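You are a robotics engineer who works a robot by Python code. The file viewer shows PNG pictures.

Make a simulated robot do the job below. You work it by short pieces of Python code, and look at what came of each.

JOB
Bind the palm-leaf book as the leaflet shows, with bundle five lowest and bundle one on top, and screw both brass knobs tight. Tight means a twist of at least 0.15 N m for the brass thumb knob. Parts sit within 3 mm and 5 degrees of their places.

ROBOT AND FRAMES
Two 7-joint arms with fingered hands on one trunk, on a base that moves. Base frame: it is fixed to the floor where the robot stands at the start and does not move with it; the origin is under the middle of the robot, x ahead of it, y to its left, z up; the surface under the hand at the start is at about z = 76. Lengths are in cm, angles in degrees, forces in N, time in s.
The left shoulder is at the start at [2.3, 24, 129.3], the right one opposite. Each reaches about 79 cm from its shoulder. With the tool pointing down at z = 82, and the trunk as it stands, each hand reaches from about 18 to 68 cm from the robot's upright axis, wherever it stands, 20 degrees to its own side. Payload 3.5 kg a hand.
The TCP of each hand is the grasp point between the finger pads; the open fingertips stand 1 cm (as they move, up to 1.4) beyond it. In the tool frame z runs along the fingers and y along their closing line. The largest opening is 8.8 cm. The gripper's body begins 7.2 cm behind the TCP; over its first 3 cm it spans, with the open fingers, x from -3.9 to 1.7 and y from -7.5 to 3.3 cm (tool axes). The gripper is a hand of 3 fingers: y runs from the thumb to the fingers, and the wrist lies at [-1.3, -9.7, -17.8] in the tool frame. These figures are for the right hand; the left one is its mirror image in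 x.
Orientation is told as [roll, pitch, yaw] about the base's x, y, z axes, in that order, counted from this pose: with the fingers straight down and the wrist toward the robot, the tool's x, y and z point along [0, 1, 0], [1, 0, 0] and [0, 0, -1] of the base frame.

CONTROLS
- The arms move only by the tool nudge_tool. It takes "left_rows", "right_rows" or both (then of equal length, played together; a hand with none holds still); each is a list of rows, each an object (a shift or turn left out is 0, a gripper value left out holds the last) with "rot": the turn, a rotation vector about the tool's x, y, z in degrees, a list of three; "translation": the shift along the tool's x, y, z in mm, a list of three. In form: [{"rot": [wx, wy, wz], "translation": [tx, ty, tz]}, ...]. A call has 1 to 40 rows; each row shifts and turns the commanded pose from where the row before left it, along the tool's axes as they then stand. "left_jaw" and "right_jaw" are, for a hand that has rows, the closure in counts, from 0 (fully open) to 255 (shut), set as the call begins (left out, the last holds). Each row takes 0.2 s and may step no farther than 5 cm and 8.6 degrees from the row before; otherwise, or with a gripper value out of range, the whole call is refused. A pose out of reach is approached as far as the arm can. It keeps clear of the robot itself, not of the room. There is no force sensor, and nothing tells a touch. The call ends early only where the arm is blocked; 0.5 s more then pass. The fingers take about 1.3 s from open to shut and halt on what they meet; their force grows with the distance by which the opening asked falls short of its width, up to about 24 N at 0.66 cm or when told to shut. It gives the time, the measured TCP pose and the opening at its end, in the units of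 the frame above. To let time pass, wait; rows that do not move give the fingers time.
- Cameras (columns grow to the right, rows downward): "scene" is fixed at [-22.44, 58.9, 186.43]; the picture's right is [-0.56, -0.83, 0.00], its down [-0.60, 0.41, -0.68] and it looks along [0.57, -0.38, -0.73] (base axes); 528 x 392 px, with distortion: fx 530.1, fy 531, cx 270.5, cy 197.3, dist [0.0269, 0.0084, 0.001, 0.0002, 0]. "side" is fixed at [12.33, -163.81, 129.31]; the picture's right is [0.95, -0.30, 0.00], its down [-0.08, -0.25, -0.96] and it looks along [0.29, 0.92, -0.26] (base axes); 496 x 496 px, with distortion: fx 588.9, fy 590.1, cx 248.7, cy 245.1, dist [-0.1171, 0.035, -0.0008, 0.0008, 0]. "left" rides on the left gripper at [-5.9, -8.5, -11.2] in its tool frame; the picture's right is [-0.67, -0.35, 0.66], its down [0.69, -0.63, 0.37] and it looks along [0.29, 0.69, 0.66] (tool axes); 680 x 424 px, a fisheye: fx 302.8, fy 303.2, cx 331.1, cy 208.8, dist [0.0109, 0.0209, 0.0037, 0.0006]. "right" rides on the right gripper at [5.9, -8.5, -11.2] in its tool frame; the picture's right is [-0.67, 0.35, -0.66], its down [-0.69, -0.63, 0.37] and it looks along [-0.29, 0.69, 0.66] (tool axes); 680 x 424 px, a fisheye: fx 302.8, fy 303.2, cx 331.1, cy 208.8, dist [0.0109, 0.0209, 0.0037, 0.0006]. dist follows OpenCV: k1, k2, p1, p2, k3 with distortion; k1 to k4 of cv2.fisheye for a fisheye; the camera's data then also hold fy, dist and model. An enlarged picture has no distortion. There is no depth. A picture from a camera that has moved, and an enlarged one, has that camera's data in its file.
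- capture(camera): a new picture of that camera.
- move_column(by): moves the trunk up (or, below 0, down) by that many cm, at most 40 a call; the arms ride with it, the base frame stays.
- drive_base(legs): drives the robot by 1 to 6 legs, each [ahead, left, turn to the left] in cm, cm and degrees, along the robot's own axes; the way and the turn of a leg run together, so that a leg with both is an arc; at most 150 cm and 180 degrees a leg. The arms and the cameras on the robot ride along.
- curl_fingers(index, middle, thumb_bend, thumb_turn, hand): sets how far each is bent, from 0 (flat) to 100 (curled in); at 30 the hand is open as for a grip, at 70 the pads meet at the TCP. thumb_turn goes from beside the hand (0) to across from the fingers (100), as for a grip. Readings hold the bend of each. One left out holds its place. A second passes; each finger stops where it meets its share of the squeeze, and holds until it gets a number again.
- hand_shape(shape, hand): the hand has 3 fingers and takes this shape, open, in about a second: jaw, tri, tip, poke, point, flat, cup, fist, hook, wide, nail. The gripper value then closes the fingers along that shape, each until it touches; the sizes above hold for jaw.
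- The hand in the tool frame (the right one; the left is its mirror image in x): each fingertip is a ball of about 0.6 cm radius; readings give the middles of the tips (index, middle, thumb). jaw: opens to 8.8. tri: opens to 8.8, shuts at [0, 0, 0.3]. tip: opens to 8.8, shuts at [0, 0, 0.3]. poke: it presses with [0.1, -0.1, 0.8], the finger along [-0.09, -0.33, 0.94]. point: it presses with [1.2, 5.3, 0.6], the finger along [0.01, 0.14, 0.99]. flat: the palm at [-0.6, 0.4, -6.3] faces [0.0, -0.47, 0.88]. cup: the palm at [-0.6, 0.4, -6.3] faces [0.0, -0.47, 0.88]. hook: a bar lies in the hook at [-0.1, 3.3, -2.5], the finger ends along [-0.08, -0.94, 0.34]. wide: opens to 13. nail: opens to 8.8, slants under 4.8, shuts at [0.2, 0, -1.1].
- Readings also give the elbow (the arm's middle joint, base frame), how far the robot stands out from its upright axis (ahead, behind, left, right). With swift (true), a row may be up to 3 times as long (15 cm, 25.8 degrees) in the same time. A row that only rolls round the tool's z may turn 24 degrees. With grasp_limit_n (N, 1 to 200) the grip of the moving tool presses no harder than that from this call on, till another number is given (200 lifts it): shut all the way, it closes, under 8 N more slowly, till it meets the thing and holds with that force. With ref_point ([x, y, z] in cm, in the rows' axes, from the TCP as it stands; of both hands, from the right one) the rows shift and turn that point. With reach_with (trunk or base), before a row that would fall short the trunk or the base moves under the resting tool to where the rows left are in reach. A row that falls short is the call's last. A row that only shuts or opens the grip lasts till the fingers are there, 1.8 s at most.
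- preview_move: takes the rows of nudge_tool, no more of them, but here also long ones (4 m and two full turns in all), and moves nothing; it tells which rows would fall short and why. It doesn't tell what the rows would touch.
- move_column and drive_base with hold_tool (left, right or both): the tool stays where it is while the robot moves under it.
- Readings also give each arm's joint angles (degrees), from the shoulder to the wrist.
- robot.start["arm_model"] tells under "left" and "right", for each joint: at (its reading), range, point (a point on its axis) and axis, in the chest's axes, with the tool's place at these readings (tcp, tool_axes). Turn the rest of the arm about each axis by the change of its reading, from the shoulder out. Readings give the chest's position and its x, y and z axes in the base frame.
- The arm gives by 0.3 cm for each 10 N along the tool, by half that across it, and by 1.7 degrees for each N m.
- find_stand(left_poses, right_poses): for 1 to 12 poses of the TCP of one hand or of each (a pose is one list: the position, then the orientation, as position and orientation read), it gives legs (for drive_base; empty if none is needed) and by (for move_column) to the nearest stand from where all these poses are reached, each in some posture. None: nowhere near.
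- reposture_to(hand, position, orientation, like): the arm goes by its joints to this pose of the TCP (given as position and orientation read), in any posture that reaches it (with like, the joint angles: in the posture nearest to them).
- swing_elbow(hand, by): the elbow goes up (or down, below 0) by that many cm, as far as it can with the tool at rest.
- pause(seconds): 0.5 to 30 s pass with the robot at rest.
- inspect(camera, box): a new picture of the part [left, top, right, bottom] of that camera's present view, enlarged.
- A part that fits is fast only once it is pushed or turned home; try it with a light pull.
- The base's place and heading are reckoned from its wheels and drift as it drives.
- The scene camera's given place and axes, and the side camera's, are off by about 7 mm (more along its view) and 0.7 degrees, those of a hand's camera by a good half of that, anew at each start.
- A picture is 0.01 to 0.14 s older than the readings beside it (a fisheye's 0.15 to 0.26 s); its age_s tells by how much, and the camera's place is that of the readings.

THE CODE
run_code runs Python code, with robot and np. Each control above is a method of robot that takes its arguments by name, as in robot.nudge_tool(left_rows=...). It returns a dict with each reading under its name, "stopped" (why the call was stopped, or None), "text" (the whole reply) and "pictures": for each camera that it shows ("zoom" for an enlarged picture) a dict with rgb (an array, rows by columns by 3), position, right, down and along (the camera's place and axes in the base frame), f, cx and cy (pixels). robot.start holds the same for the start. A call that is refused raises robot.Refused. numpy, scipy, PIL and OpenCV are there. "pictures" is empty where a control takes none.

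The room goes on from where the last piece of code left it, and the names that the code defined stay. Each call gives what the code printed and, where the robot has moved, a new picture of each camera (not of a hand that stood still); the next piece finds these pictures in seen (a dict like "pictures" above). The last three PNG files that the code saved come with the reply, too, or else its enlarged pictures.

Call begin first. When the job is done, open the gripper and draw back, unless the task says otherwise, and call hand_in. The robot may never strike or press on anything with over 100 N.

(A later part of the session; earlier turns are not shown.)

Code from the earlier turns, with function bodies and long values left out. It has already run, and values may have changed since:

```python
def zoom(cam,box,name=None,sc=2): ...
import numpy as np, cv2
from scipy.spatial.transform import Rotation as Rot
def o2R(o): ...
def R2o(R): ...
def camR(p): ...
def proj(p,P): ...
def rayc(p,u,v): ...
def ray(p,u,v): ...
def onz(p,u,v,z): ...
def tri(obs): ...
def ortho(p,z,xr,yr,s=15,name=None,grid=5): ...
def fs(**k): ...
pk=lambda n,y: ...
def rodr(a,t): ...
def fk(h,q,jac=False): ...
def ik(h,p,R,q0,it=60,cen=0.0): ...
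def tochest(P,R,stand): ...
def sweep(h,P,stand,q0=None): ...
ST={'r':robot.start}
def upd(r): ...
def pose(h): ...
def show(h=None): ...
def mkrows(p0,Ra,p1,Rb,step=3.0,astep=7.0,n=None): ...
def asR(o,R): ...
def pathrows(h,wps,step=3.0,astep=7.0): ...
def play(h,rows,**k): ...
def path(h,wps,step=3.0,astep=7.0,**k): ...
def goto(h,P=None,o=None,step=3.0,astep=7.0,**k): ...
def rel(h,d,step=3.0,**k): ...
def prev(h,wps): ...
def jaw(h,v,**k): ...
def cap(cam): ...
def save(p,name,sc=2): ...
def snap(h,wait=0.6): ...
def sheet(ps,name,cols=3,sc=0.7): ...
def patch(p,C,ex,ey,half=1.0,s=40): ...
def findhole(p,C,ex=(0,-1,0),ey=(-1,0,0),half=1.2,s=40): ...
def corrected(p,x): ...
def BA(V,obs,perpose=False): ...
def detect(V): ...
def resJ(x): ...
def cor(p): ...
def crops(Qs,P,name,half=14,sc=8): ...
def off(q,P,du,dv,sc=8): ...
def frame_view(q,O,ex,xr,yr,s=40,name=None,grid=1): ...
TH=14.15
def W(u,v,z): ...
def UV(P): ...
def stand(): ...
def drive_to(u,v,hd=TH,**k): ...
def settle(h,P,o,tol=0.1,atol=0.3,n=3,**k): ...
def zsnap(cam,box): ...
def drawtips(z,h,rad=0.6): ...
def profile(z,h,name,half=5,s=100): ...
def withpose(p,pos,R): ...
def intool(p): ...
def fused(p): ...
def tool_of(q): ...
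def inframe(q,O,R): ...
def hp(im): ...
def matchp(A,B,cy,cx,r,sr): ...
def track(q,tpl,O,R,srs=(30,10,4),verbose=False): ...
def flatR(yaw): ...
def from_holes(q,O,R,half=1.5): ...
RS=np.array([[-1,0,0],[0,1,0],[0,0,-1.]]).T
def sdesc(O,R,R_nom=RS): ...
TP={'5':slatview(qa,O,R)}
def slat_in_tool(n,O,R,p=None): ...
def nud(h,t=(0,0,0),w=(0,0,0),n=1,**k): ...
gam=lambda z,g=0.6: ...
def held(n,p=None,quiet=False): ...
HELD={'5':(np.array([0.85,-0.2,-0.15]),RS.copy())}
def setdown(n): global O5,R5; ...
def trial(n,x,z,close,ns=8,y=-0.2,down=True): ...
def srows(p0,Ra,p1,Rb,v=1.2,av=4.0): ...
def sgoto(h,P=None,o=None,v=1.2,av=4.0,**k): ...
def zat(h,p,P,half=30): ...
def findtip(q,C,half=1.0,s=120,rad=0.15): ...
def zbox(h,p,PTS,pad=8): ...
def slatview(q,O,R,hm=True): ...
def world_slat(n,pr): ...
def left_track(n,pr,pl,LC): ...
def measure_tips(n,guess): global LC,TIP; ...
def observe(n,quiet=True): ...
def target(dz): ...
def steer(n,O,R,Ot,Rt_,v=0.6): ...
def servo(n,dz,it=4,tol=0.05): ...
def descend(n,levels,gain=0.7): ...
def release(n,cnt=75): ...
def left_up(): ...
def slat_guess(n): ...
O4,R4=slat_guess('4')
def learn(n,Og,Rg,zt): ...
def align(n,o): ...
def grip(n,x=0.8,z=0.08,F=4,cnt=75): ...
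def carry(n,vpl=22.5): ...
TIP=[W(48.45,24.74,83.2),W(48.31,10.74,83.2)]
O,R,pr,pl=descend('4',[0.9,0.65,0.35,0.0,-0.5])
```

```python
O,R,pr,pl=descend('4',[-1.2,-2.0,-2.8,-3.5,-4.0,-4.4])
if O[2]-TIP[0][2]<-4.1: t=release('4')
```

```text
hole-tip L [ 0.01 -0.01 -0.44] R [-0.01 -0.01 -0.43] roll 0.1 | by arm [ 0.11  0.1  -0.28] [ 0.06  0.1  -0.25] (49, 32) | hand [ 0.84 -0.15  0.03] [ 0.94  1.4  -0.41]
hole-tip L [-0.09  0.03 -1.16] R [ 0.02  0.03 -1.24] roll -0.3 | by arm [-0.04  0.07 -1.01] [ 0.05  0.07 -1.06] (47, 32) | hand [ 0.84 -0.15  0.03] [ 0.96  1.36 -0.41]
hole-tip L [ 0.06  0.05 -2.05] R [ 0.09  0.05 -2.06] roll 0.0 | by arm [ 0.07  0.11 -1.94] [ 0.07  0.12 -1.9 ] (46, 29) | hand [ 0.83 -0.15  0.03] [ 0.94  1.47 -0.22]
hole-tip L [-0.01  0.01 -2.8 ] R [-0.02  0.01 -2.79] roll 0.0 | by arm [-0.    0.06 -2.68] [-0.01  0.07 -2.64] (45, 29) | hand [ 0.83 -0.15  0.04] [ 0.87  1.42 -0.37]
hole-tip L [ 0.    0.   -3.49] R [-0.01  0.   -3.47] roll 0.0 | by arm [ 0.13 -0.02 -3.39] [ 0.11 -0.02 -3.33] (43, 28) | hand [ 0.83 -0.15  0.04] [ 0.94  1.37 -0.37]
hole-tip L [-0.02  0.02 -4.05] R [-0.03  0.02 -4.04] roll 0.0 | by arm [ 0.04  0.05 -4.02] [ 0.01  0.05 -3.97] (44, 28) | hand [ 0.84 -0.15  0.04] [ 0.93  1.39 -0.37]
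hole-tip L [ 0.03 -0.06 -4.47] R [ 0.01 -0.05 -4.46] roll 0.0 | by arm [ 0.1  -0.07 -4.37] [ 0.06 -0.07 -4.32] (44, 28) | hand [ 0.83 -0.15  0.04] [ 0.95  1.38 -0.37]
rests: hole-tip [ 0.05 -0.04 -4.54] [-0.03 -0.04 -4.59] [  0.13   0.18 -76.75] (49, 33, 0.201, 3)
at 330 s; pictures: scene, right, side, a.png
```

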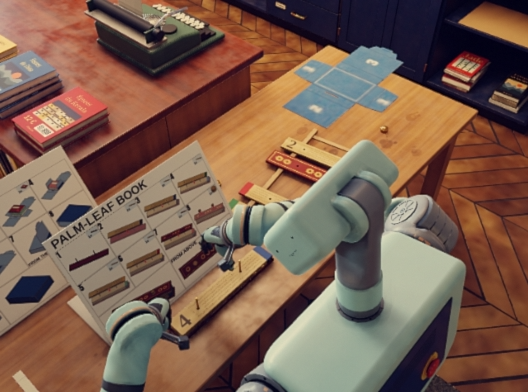

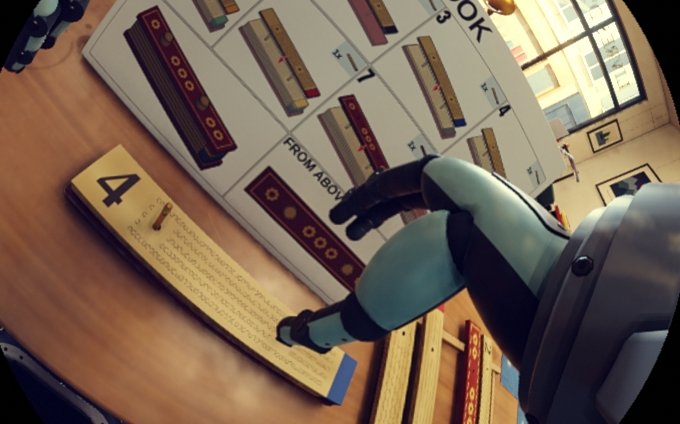

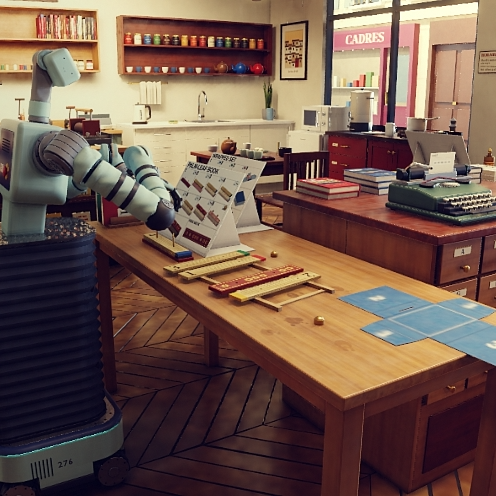

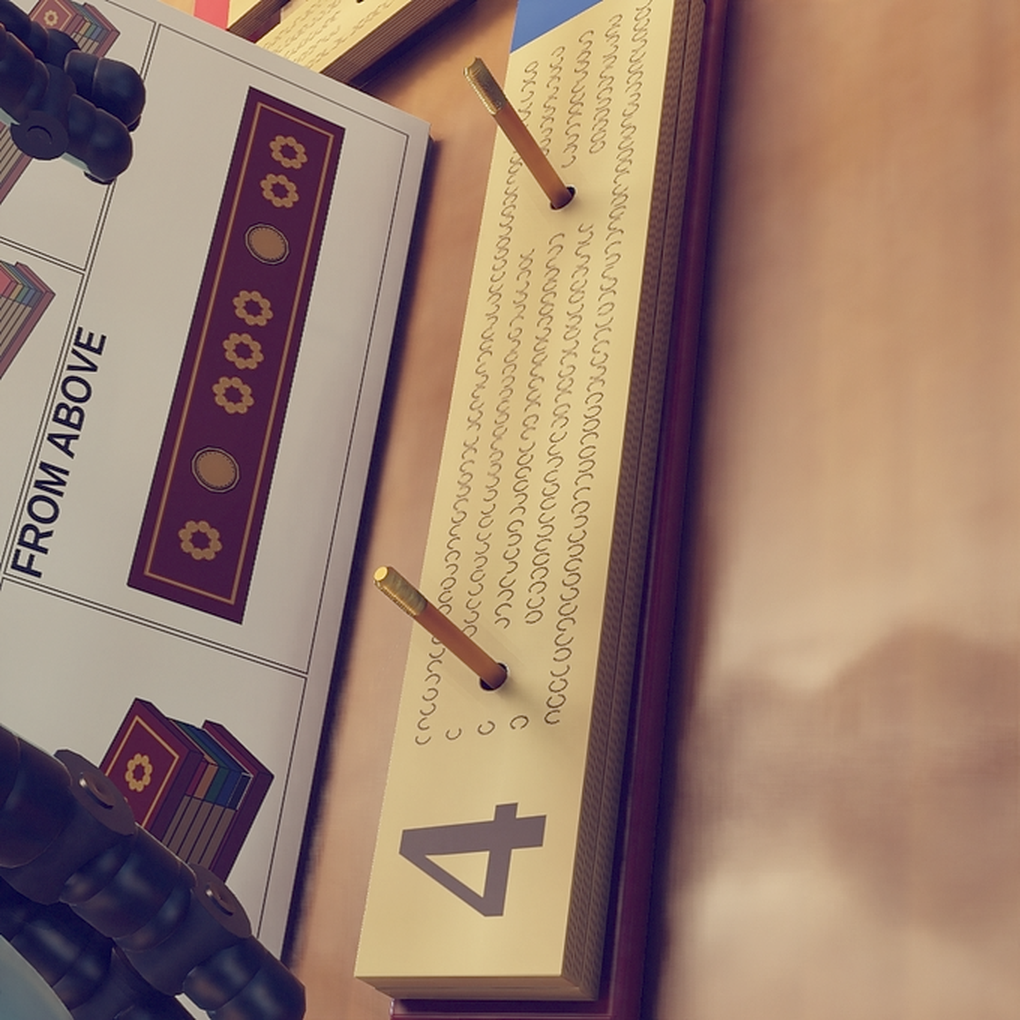

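```python
left_up(); sgoto('right',W(50,6,91),TH,v=3)
drive_to(4.5,5)
O3,R3=slat_guess('3'); y3=np.degrees(np.arctan2(R3[1,0],R3[0,0]))
sgoto('right',O3+[0,0,9]-1.0*R3[:,0],y3+90,v=3,av=8); show()
p=learn('3',O3,R3,77.96); save(TP['3'][0]*TP['3'][1][:,:,None],'a.png',1.3)
p=grip('3')
```

```text
stand [ 4.78  5.75 13.3 ]
left [39.02, 30.73, 96.42] [-0.2, -0.1, -33.9] gap 0.84 q [40.8, 49.3, -12.9, 136.3, 103.8, -113.6, 55.3] elb [16.46, 54.5, 97.3]
right [50.45, 5.91, 86.93] [-0.2, -0.2, 113.9] gap 6.24 q [48.2, 39.5, -27.7, 100.9, 119.4, -107.4, -15.3] elb [39.44, -24.61, 95.59]
holes: [51.34  6.35 77.99] 23.603559782663016 guess [51.51  6.12 77.94] 23.968456174649376
held 3 O [0.82 0.11 1.67]  tilt(about long, across, up) [0.24 0.23 0.02] (71, 71, 0.039, 10) | world [51.35  6.38 77.99] [-0.07  0.05 23.5 ] gap 6.22 [42.0, 42.0, 42.0, 99.0]
held 3 O [ 0.76 -0.13  0.29]  tilt(about long, across, up) [-0.18 -0.11  0.03] (72, 72, 0.057, 11) | world [51.29  6.29 77.98] [-0.04  0.15 23.48] gap 6.22 [42.0, 42.0, 42.0, 99.0]
held 3 O [ 0.79 -0.02  0.01]  tilt(about long, across, up) [-0.16 -0.12  0.02] (71, 71, 0.049, 11) | world [51.29  6.47 78.08] [ 0.02  0.12 23.48] gap 6.22 [42.0, 42.0, 42.0, 99.0]
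held 3 O [ 0.79 -0.1  -0.01]  tilt(about long, across, up) [0.3  0.09 0.02] (71, 71, 0.058, 11) | world [51.31  6.32 78.  ] [ 0.07  0.14 23.57] gap 6.22 [42.0, 42.0, 42.0, 99.0]
held 3 O [ 0.79 -0.16 -0.01]  tilt(about long, across, up) [ 0.31  0.09 -0.16] (71, 71, 0.06, 11) | world [51.34  6.26 78.  ] [ 0.06  0.15 23.44] gap 4.66 [49.0, 49.0, 48.0, 100.0]
held 3 O [ 0.79 -0.16  0.03]  tilt(about long, across, up) [ 0.56 -1.18 -0.28] (71, 71, 0.051, 11) | world [51.3   6.33 78.85] [ 0.36 -1.14 23.21] gap 4.66 [49.0, 49.0, 48.0, 100.0]
held 3 O [ 0.79 -0.15  0.03]  tilt(about long, across, up) [ 0.56 -1.16 -0.29] (71, 71, 0.052, 11) | world [51.28  6.34 78.85] [ 0.35 -1.13 23.24] gap 4.66 [49.0, 49.0, 48.0, 100.0]
held 3 O [ 0.79 -0.15  0.03]  tilt(about long, across, up) [ 0.57 -1.15 -0.28] (71, 71, 0.053, 11) | world [51.28  6.34 78.85] [ 0.37 -1.12 23.21] gap 4.66 [49.0, 49.0, 48.0, 100.0]
at 355 s; pictures: scene, right, left, side, a.png
```

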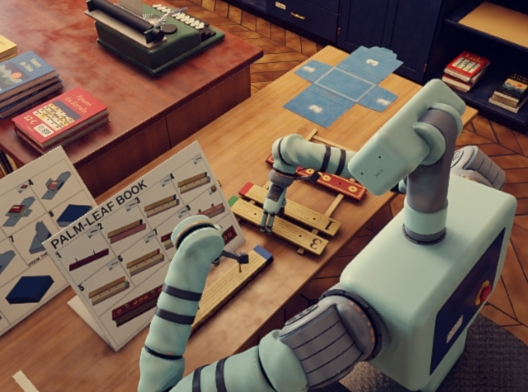

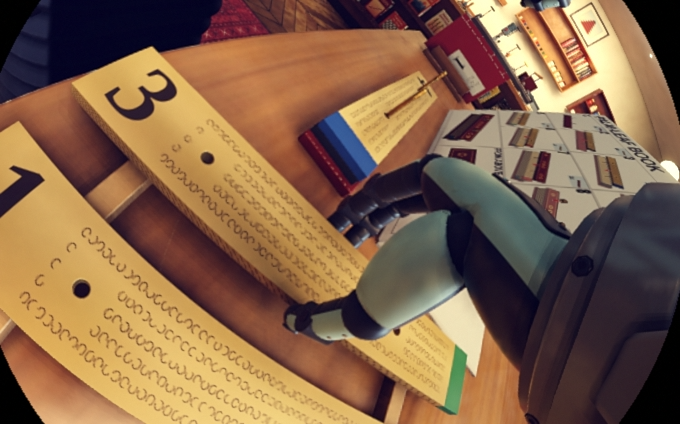

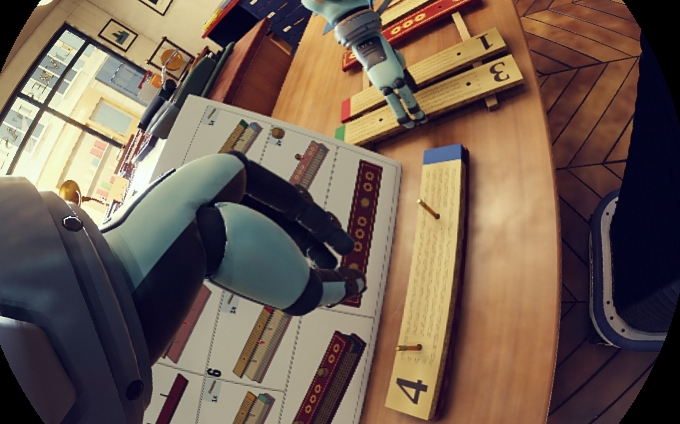

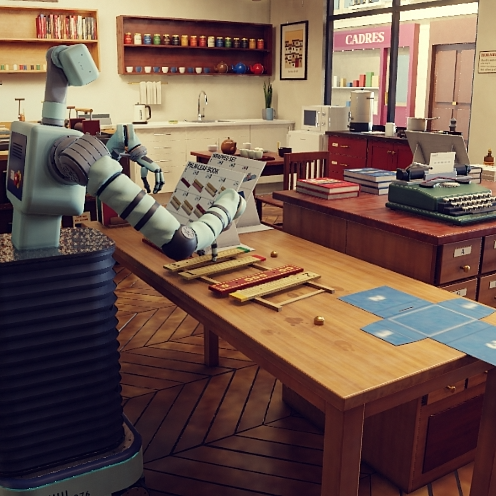

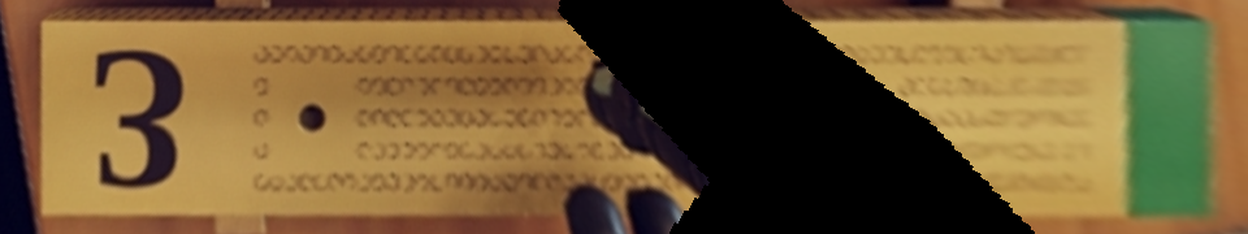

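```python
src=open('lib6.py').read().replace("    for nm,Q,c in (('L',PL,LC[0]),('R',PR,RC[0])):\n        k=14/np.linalg.norm(Q[0]-Q[1]); print(nm,'only',[UV(c+(x-c)*k) for x in Q])","    E=[]\n    for nm,Q,c in (('L',PL,LC[0]),('R',PR,RC[0])):\n        k=14/np.linalg.norm(Q[0]-Q[1]); E.append([c+(x-c)*k for x in Q]); print(nm,'only',[UV(x) for x in E[-1]])\n    TIP=list(np.mean(E,0)); print('disagree',np.abs(np.array(E[0])-E[1]).max(0))")
exec(src[src.index('def measure_tips'):])
carry('3')
t,qz=measure_tips('3',TIP)
```

```text
held 3 O [ 0.78 -0.14 -0.01]  tilt(about long, across, up) [-0.31 -0.09 -0.17] (71, 71, 0.058, 11) | world [51.39  6.32 81.81] [-0.49 -0.08 23.37] gap 4.59 [49.0, 49.0, 50.0, 100.0]
held 3 O [ 0.81 -0.11  0.03]  tilt(about long, across, up) [ 0.13 -0.06 -0.78] (71, 68, 0.06, 10) | world [51.62  2.3  81.72] [  0.31  -0.04 -77.08] gap 4.62 [49.0, 49.0, 48.0, 99.0]
held 3 O [ 0.78 -0.16 -0.08]  tilt(about long, across, up) [0.07 3.16 0.56] (71, 67, 0.072, 9) | world [50.94  5.33 86.5 ] [  0.19   3.16 -76.24] gap 4.55 [50.0, 49.0, 50.0, 100.0]
stand [ 4.57 21.78 14.4 ]
held 3 O [ 0.81 -0.14 -0.07]  tilt(about long, across, up) [ 0.28  3.01 -0.15] (71, 68, 0.076, 10) | world [46.57 21.8  86.42] [  0.41   3.03 -76.17] gap 4.58 [49.0, 49.0, 49.0, 99.0]
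held 3 O [ 0.8  -0.16 -0.02]  tilt(about long, across, up) [ 0.99  0.75 -0.65] (71, 68, 0.065, 10) | world [46.4  26.63 86.09] [  1.19   0.75 -76.68] gap 4.61 [49.0, 49.0, 49.0, 100.0]
left sees [46.25 26.75 85.97] [  1.07   0.81 -76.69] (61, 41, 0.234, 0)
tip [48.48 24.67 83.2 ] [48.47 24.7  83.2 ] tri [48.46 24.69 83.22] [0. 0.] 2.7 1.2
tip [48.3  10.71 83.2 ] [48.27 10.65 83.2 ] tri [48.31 10.63 83.16] [0.03 0.03] 1.9 2.5
spacing 14.064320738255073
L only [array([48.51, 24.64, 83.16]), array([48.33, 10.64, 83.16])]
R only [array([48.45, 24.68, 83.25]), array([48.25, 10.68, 83.25])]
disagree [0.09 0.02 0.09]
at 375 s; pictures: scene, right, left, side, a.png
```

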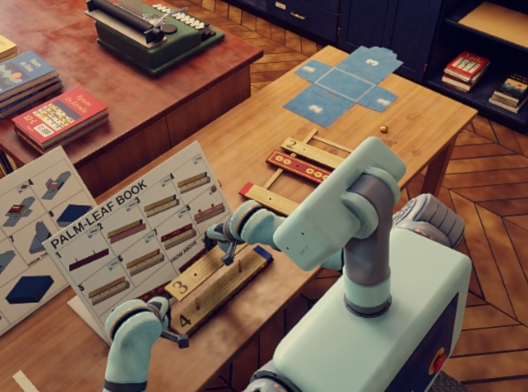

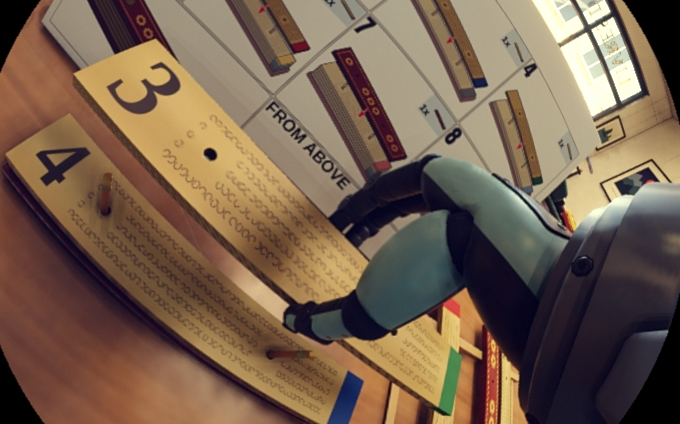

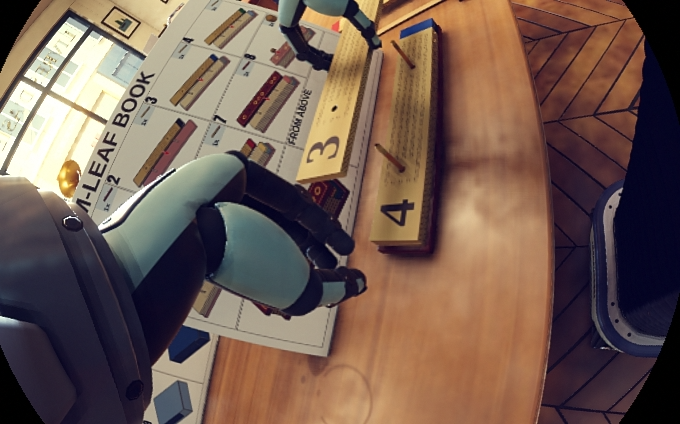

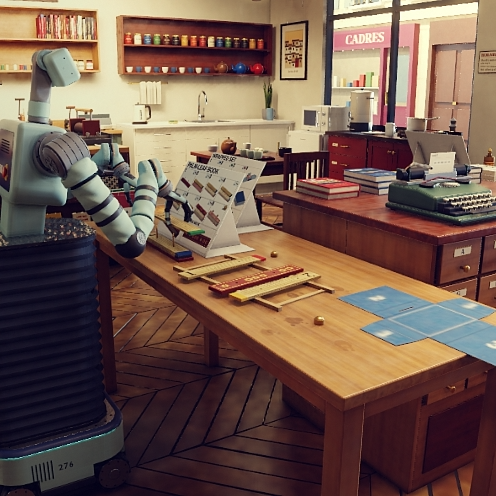

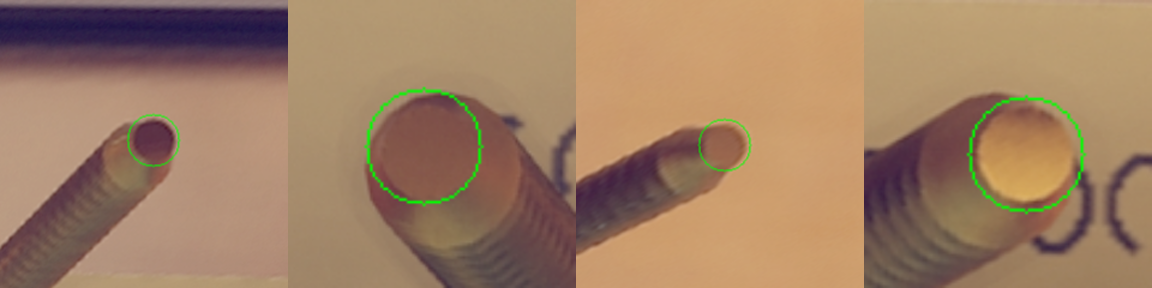

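```python
show('right')
O,R,pr,pl=observe('3'); steer('3',O,R,*target(2.6))
O,R,pr,pl=servo('3',1.25,tol=0.07); show('right')
for i in range(2): observe('3')
```

```text
right [46.76, 25.94, 86.07] [0.0, -0.2, 14.0] gap 4.61 q [36.0, 13.0, -27.8, 120.0, 51.3, -134.5, 89.5] elb [27.6, 1.18, 86.61]
hole-tip L [ 3.02 -3.03  2.85] R [ 3.   -3.03  2.66] roll 1.1 | by arm [ 3.12 -3.19  2.97] [ 3.11 -3.19  2.79] (61, 41) | hand [ 0.8  -0.16 -0.02] [ 0.99  0.73 -0.65]
hole-tip L [0.02 0.16 2.64] R [0.1  0.16 2.55] roll -0.1 | by arm [0.04 0.12 2.74] [0.13 0.12 2.66] (60, 40) | hand [ 0.8  -0.16 -0.02] [ 0.92  0.78 -0.66]
hole-tip L [-0.18  0.02  1.17] R [-0.22  0.02  1.25] roll -0.1 | by arm [-0.2  -0.1   1.31] [-0.24 -0.1   1.41] (61, 41) | hand [ 0.8  -0.16 -0.02] [ 0.94  0.81 -0.66]
hole-tip L [0.01 0.   1.25] R [-0.03  0.    1.27] roll 0.1 | by arm [-0.01 -0.08  1.36] [-0.02 -0.08  1.39] (60, 41) | hand [ 0.8  -0.16 -0.02] [ 0.95  0.77 -0.66]
right [42.96, 28.16, 84.64] [-0.9, 0.8, 13.9] gap 4.61 q [37.5, 14.2, -37.7, 120.9, 54.2, -139.2, 102.3] elb [27.88, 1.3, 87.04]
hole-tip L [0.01 0.01 1.25] R [-0.03  0.01  1.26] roll 0.1 | by arm [-0.02 -0.07  1.36] [-0.03 -0.07  1.39] (60, 42) | hand [ 0.8  -0.16 -0.02] [ 0.95  0.79 -0.66]
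hole-tip L [0.01 0.01 1.25] R [-0.03  0.01  1.27] roll 0.1 | by arm [-0.02 -0.07  1.36] [-0.03 -0.07  1.4 ] (60, 41) | hand [ 0.8  -0.16 -0.02] [ 0.94  0.76 -0.66]
at 383 s; pictures: scene, right, side, 808_zoom.png, 812_zoom.png, 816_zoom.png
```

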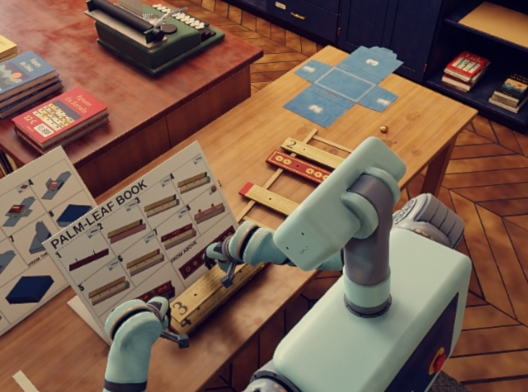

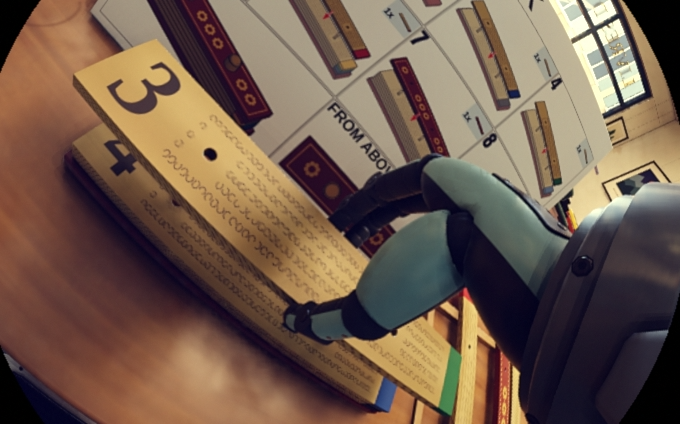

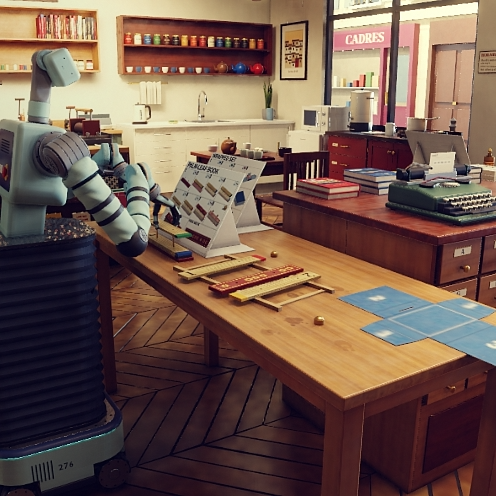

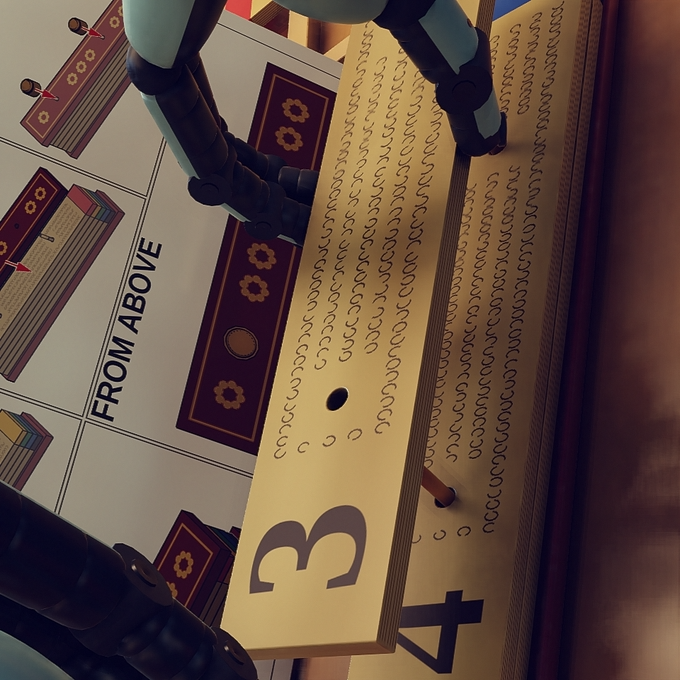

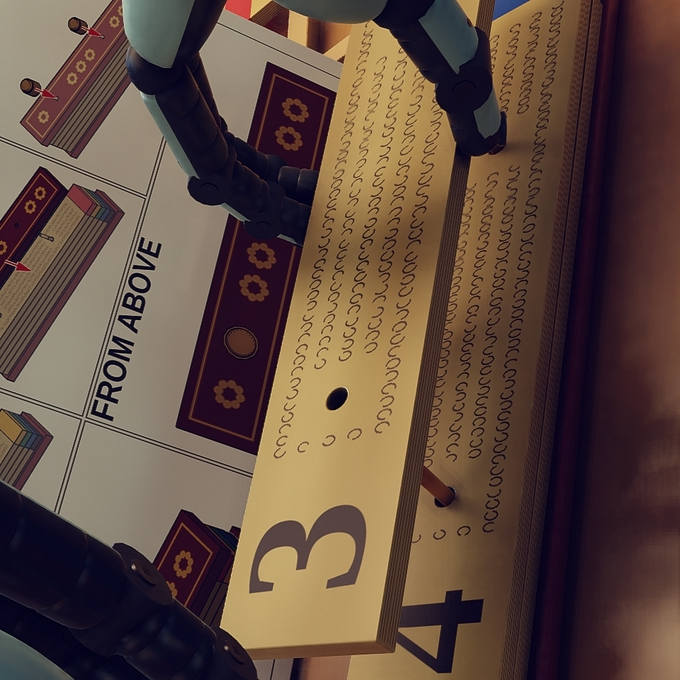

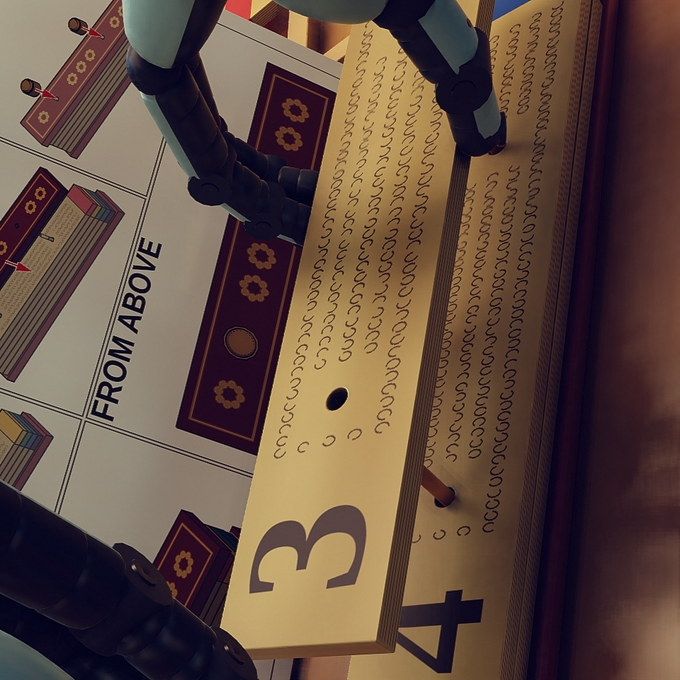

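```python
O,R,pr,pl=descend('3',[0.9,0.65,0.35,0.0,-0.5])
if O[2]-TIP[0][2]<-0.2:
    O,R,pr,pl=descend('3',[-1.2,-2.0,-2.7,-3.2,-3.6])
    show('right')
    if O[2]-TIP[0][2]<-3.3: t=release('3')
else: save(pl,'a.png',1)
```

```text
hole-tip L [0.01 0.01 1.25] R [-0.03  0.01  1.27] roll 0.1 | by arm [-0.02 -0.07  1.36] [-0.03 -0.07  1.39] (60, 41) | hand [ 0.8  -0.16 -0.02] [ 0.94  0.77 -0.66]
hole-tip L [ 0.08 -0.02  0.94] R [ 0.04 -0.02  0.96] roll 0.2 | by arm [ 0.07 -0.14  1.12] [ 0.03 -0.14  1.16] (61, 41) | hand [ 0.8  -0.16 -0.02] [ 0.96  0.78 -0.66]
hole-tip L [ 0.1  -0.02  0.78] R [ 0.08 -0.02  0.48] roll -0.1 | by arm [ 0.08 -0.23  0.9 ] [ 0.08 -0.23  0.63] (61, 41) | hand [ 0.8  -0.16 -0.04] [ 0.98  1.87 -0.86]
hole-tip L [0.05 0.   0.29] R [0.08 0.   0.4 ] roll -0.3 | by arm [-0.01 -0.1   0.4 ] [ 0.02 -0.1   0.54] (61, 43) | hand [ 0.8  -0.17 -0.02] [ 0.98  0.89 -0.73]
hole-tip L [-0.04  0.    0.03] R [-0.01  0.    0.05] roll 0.1 | by arm [-0.01 -0.08  0.06] [ 0.03 -0.08  0.09] (60, 43) | hand [ 0.8  -0.17 -0.02] [ 0.97  0.92 -0.74]
hole-tip L [-0.09 -0.06 -0.55] R [-0.06 -0.06 -0.53] roll 0.1 | by arm [-0.08 -0.13 -0.47] [-0.04 -0.13 -0.43] (55, 42) | hand [ 0.8  -0.17 -0.01] [ 1.02  0.9  -0.74]
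hole-tip L [-0.07 -0.07 -0.56] R [-0.04 -0.08 -0.53] roll 0.1 | by arm [-0.08 -0.13 -0.47] [-0.04 -0.13 -0.42] (55, 41) | hand [ 0.8  -0.17 -0.01] [ 1.03  0.88 -0.75]
hole-tip L [-0.04  0.05 -1.27] R [-0.01  0.05 -1.24] roll 0.1 | by arm [-0.06 -0.05 -1.09] [-0.02 -0.05 -1.06] (55, 41) | hand [ 0.8  -0.17 -0.02] [ 1.02  0.89 -0.75]
hole-tip L [ 0.02  0.06 -1.89] R [ 0.06  0.05 -1.91] roll -0.1 | by arm [ 0.14 -0.05 -1.78] [ 0.19 -0.05 -1.78] (53, 38) | hand [ 0.78 -0.18 -0.02] [ 0.96  1.12 -0.28]
hole-tip L [-0.01 -0.02 -2.83] R [-0.04 -0.02 -2.75] roll -0.0 | by arm [ 0.05  0.01 -2.76] [ 0.02  0.01 -2.65] (51, 38) | hand [ 0.79 -0.17 -0.01] [ 0.88  0.77 -0.56]
hole-tip L [-0.04  0.01 -3.18] R [-0.07  0.01 -3.16] roll -0.0 | by arm [ 0.02 -0.04 -3.16] [-0.02 -0.04 -3.11] (52, 37) | hand [ 0.79 -0.17 -0.01] [ 0.94  0.97 -0.55]
hole-tip L [ 0.01  0.08 -3.53] R [ 0.04  0.07 -3.58] roll -0.1 | by arm [ 0.12  0.02 -3.5 ] [ 0.12  0.02 -3.51] (52, 36) | hand [ 0.78 -0.17 -0.02] [ 0.94  1.24 -0.32]
right [43.06, 28.28, 79.78] [-1.2, 1.0, 13.8] gap 4.62 q [36.6, 19.4, -44.6, 116.3, 45.8, -124.4, 100.0] elb [28.43, -0.88, 87.24]
rests: hole-tip [ 0.01  0.07 -3.67] [ 0.02  0.08 -3.74] [ -0.09   0.3  -76.6 ] (60, 45, 0.155, 5)
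at 403 s; pictures: scene, right, side, a.png
```

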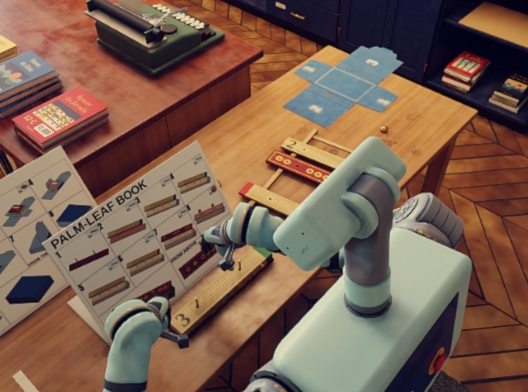

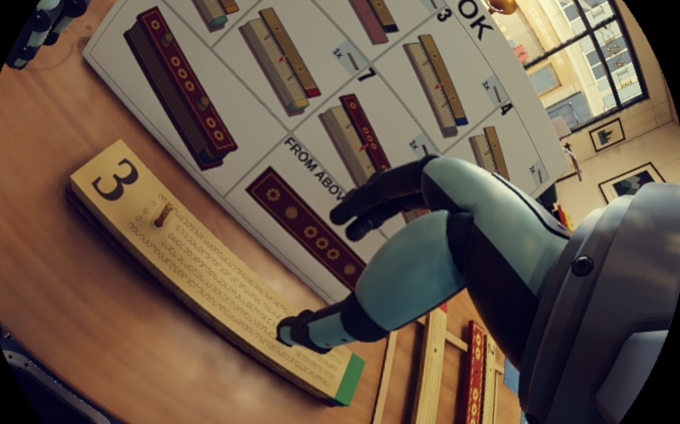

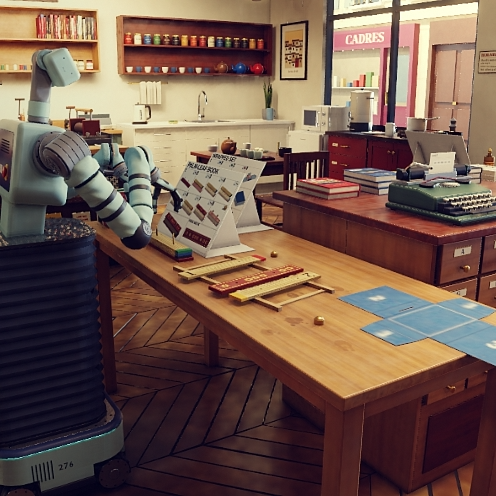

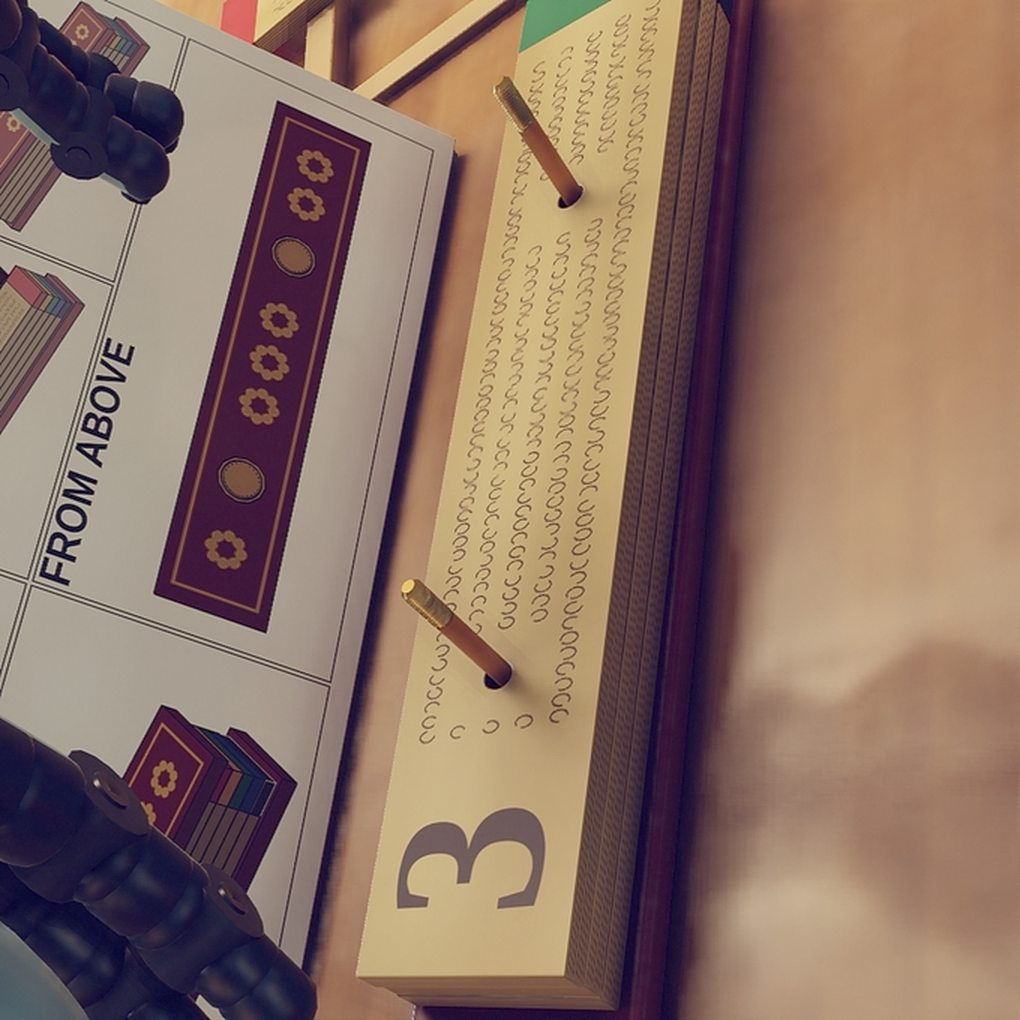

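```python
left_up(); sgoto('right',W(50,4,91),TH,v=3)
drive_to(6.5,-11)
O2,R2=slat_guess('2'); y2=np.degrees(np.arctan2(R2[1,0],R2[0,0])); print(O2,y2); show()
print(prev('right',[(O2+[0,0,10],y2+90),(O2+0.8*R2[:,0],y2+90)]))
```

```text
stand [  5.64 -10.26  14.4 ]
[ 65.89 -21.21  77.94] -155.86580589566083
left [44.83, 16.08, 96.18] [0.3, -0.1, -34.0] gap 0.84 q [41.7, 47.5, -13.8, 133.9, 102.9, -114.0, 53.1] elb [21.2, 39.73, 96.72]
right [56.72, -14.43, 91.01] [0.1, 0.0, 14.5] gap 6.24 q [39.1, 40.8, -23.3, 132.4, 79.0, -134.0, 101.3] elb [41.61, -41.57, 93.38]
every row is in reach
right fingertips at the last pose, as now bent (base frame): [[67.2, -24.6, 77.7], [65.9, -25.2, 77.7], [63.7, -18.0, 77.7]]
at 409 s; pictures: scene, right, left, side
```

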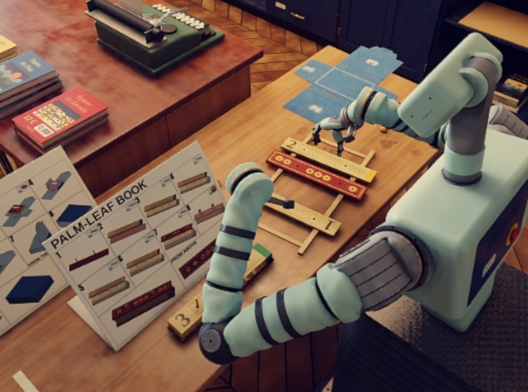

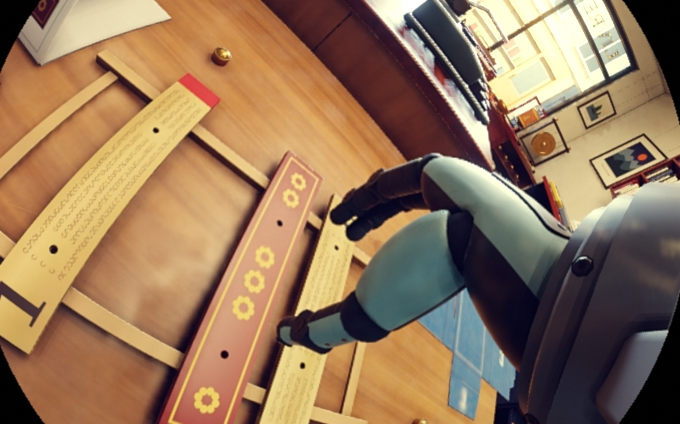

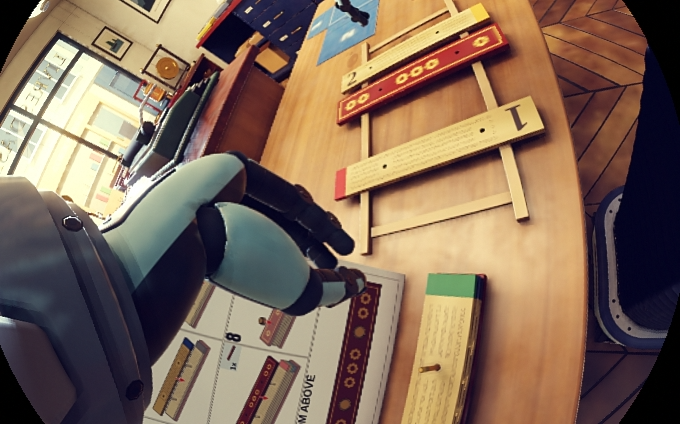

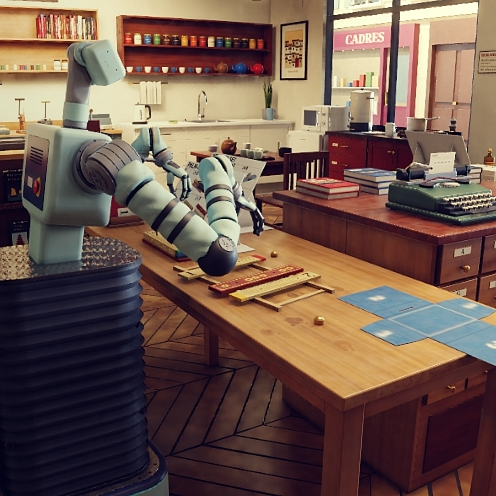

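```python
sgoto('right',O2+[0,0,9]-0.6*R2[:,0],y2+90,v=3,av=8); show(); print(UV(np.array(ST['r']['right_elbow'])))
sgoto('right',O2+[0,0,4]-0.6*R2[:,0],y2+90,v=3,av=8); show('right'); print(UV(np.array(ST['r']['right_elbow'])))
```

```text
left [44.65, 16.27, 96.14] [0.2, -0.1, -34.0] gap 0.84 q [41.2, 47.2, -13.8, 133.9, 102.4, -114.0, 52.6] elb [21.41, 39.1, 97.0]
right [66.62, -20.81, 87.05] [-0.2, 0.0, -65.7] gap 6.24 q [115.8, 46.6, -128.7, 95.5, 114.0, -88.2, 172.9] elb [50.56, -31.19, 124.51]
[ 41.4  -42.6  124.51]
right [66.29, -20.88, 81.96] [-0.1, 0.1, -65.6] gap 6.24 q [114.9, 39.9, -136.8, 93.3, 111.6, -77.0, 172.7] elb [51.13, -27.91, 122.28]
[ 42.76 -39.56 122.28]
at 414 s; pictures: scene, right, side
```

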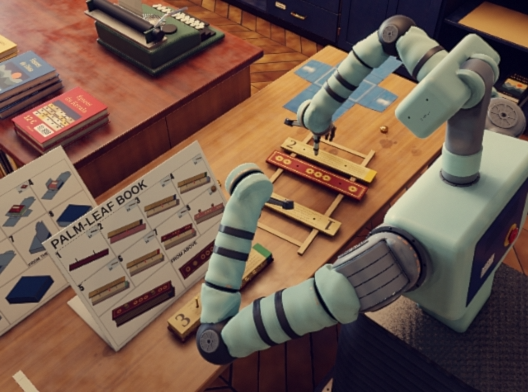

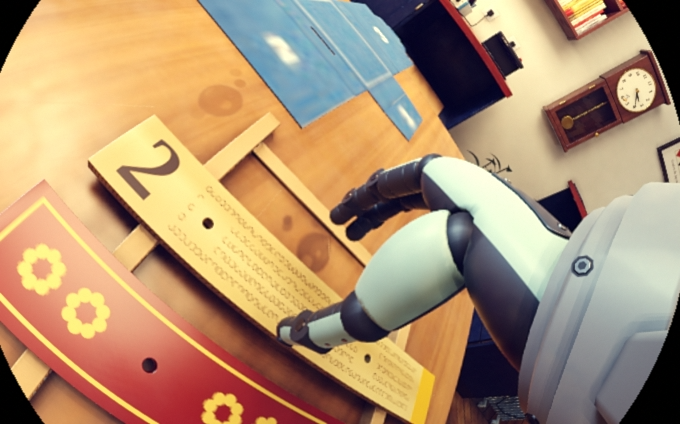

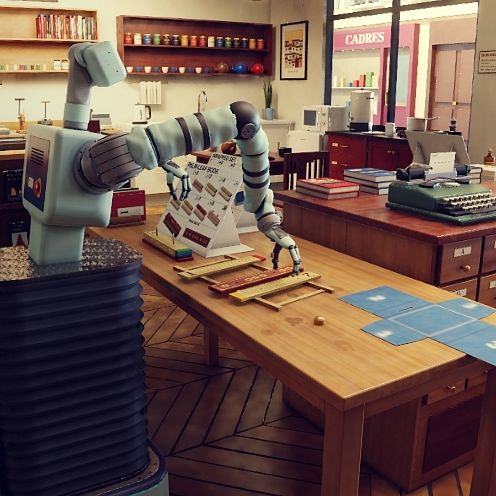

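```python
p=snap('right'); O2,R2=from_holes(fused(p),O2,R2,half=2.0); print(O2)
p=learn('2',O2,R2,77.96); save(TP['2'][0]*TP['2'][1][:,:,None],'a.png',1.3)
p=grip('2',z=0.12); show('right')
```

```text
Traceback (most recent call last):
  File "code55", line 2, in <module>
    p=snap('right'); O2,R2=from_holes(fused(p),O2,R2,half=2.0); print(O2)
                     ^^^^^
TypeError: cannot unpack non-iterable NoneType object
at 415 s; pictures: scene, side
```

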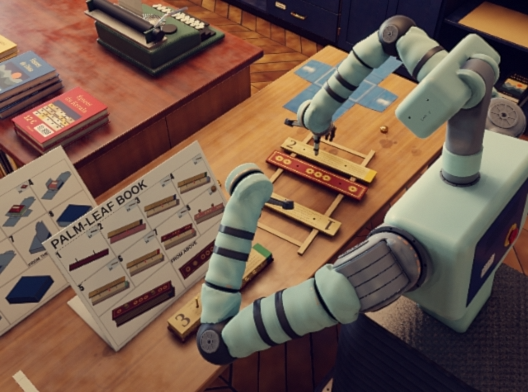

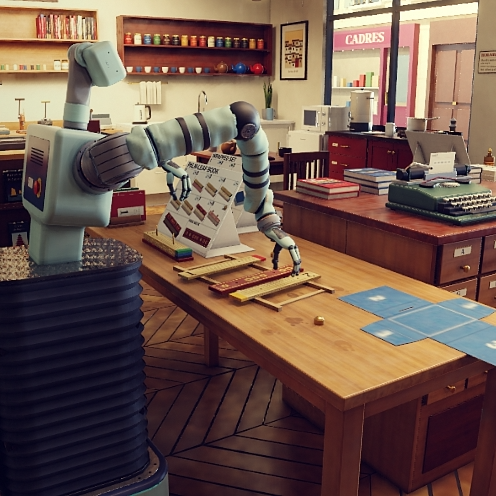

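```python
q=fused(p); a=onz(q,367,358,77.96); b=onz(q,207,223,77.96); print(a,b,np.linalg.norm(a-b))
O2,R2=from_holes(q,(a+b)/2,flatR(np.degrees(np.arctan2(*(a-b)[1::-1]))),half=0.8); print(O2)
p=learn('2',O2,R2,77.96); save(TP['2'][0]*TP['2'][1][:,:,None],'a.png',1.3)
p=grip('2',z=0.12); show('right')
```

```text
[ 58.24 -23.75  77.96] [ 71.19 -18.1   77.96] 14.120936215984925
[ 64.76 -20.87  78.07]
holes: [ 64.87 -20.93  77.95] -156.4411212528955 guess [ 64.76 -20.87  78.07] -156.40704310259963
held 2 O [0.63 0.02 1.96]  tilt(about long, across, up) [ 0.39  0.67 -0.08] (57, 57, 0.043, 4) | world [ 64.9 -20.9  77.9] [   0.04    0.09 -156.42] gap 6.08 [42.0, 42.0, 43.0, 99.0]
held 2 O [ 0.59 -0.01  1.71]  tilt(about long, across, up) [ 0.35  0.65 -0.1 ] (57, 57, 0.048, 4) | world [ 64.84 -20.9   78.  ] [   0.06    0.06 -156.4 ] gap 6.08 [42.0, 42.0, 43.0, 99.0]
held 2 O [ 0.54 -0.06  0.95]  tilt(about long, across, up) [ 0.41  0.64 -0.09] (56, 56, 0.063, 5) | world [ 64.83 -20.87  77.86] [   0.1     0.09 -156.38] gap 6.08 [42.0, 42.0, 43.0, 99.0]
held 2 O [ 0.56 -0.01  0.56]  tilt(about long, across, up) [ 0.36  0.63 -0.1 ] (56, 56, 0.06, 5) | world [ 64.87 -20.96  78.  ] [   0.02    0.05 -156.4 ] gap 6.08 [42.0, 42.0, 43.0, 99.0]
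held 2 O [ 0.55 -0.14  0.69]  tilt(about long, across, up) [ 0.44  0.59 -0.09] (56, 56, 0.066, 5) | world [ 64.85 -20.82  78.01] [   0.16    0.04 -156.39] gap 4.28 [51.0, 51.0, 52.0, 100.0]
held 2 O [ 0.51 -0.15  0.89]  tilt(about long, across, up) [0.31 0.38 0.08] (56, 56, 0.06, 5) | world [ 64.91 -20.85  78.52] [   0.06   -0.22 -156.26] gap 3.7 [55.0, 52.0, 54.0, 100.0]
held 2 O [ 0.51 -0.15  0.89]  tilt(about long, across, up) [0.29 0.4  0.11] (56, 56, 0.054, 5) | world [ 64.79 -20.78  78.42] [   0.01   -0.26 -156.16] gap 3.7 [55.0, 52.0, 54.0, 100.0]
held 2 O [ 0.51 -0.15  0.89]  tilt(about long, across, up) [0.31 0.4  0.12] (56, 56, 0.063, 5) | world [ 64.79 -20.78  78.42] [   0.03   -0.25 -156.16] gap 3.7 [55.0, 52.0, 54.0, 100.0]
right [64.36, -21.09, 79.3] [-0.7, 0.3, -66.3] gap 3.7 q [115.6, 32.5, -145.3, 93.9, 112.6, -66.5, 173.6] elb [50.52, -24.51, 122.45]
at 430 s; pictures: scene, right, side, a.png
```

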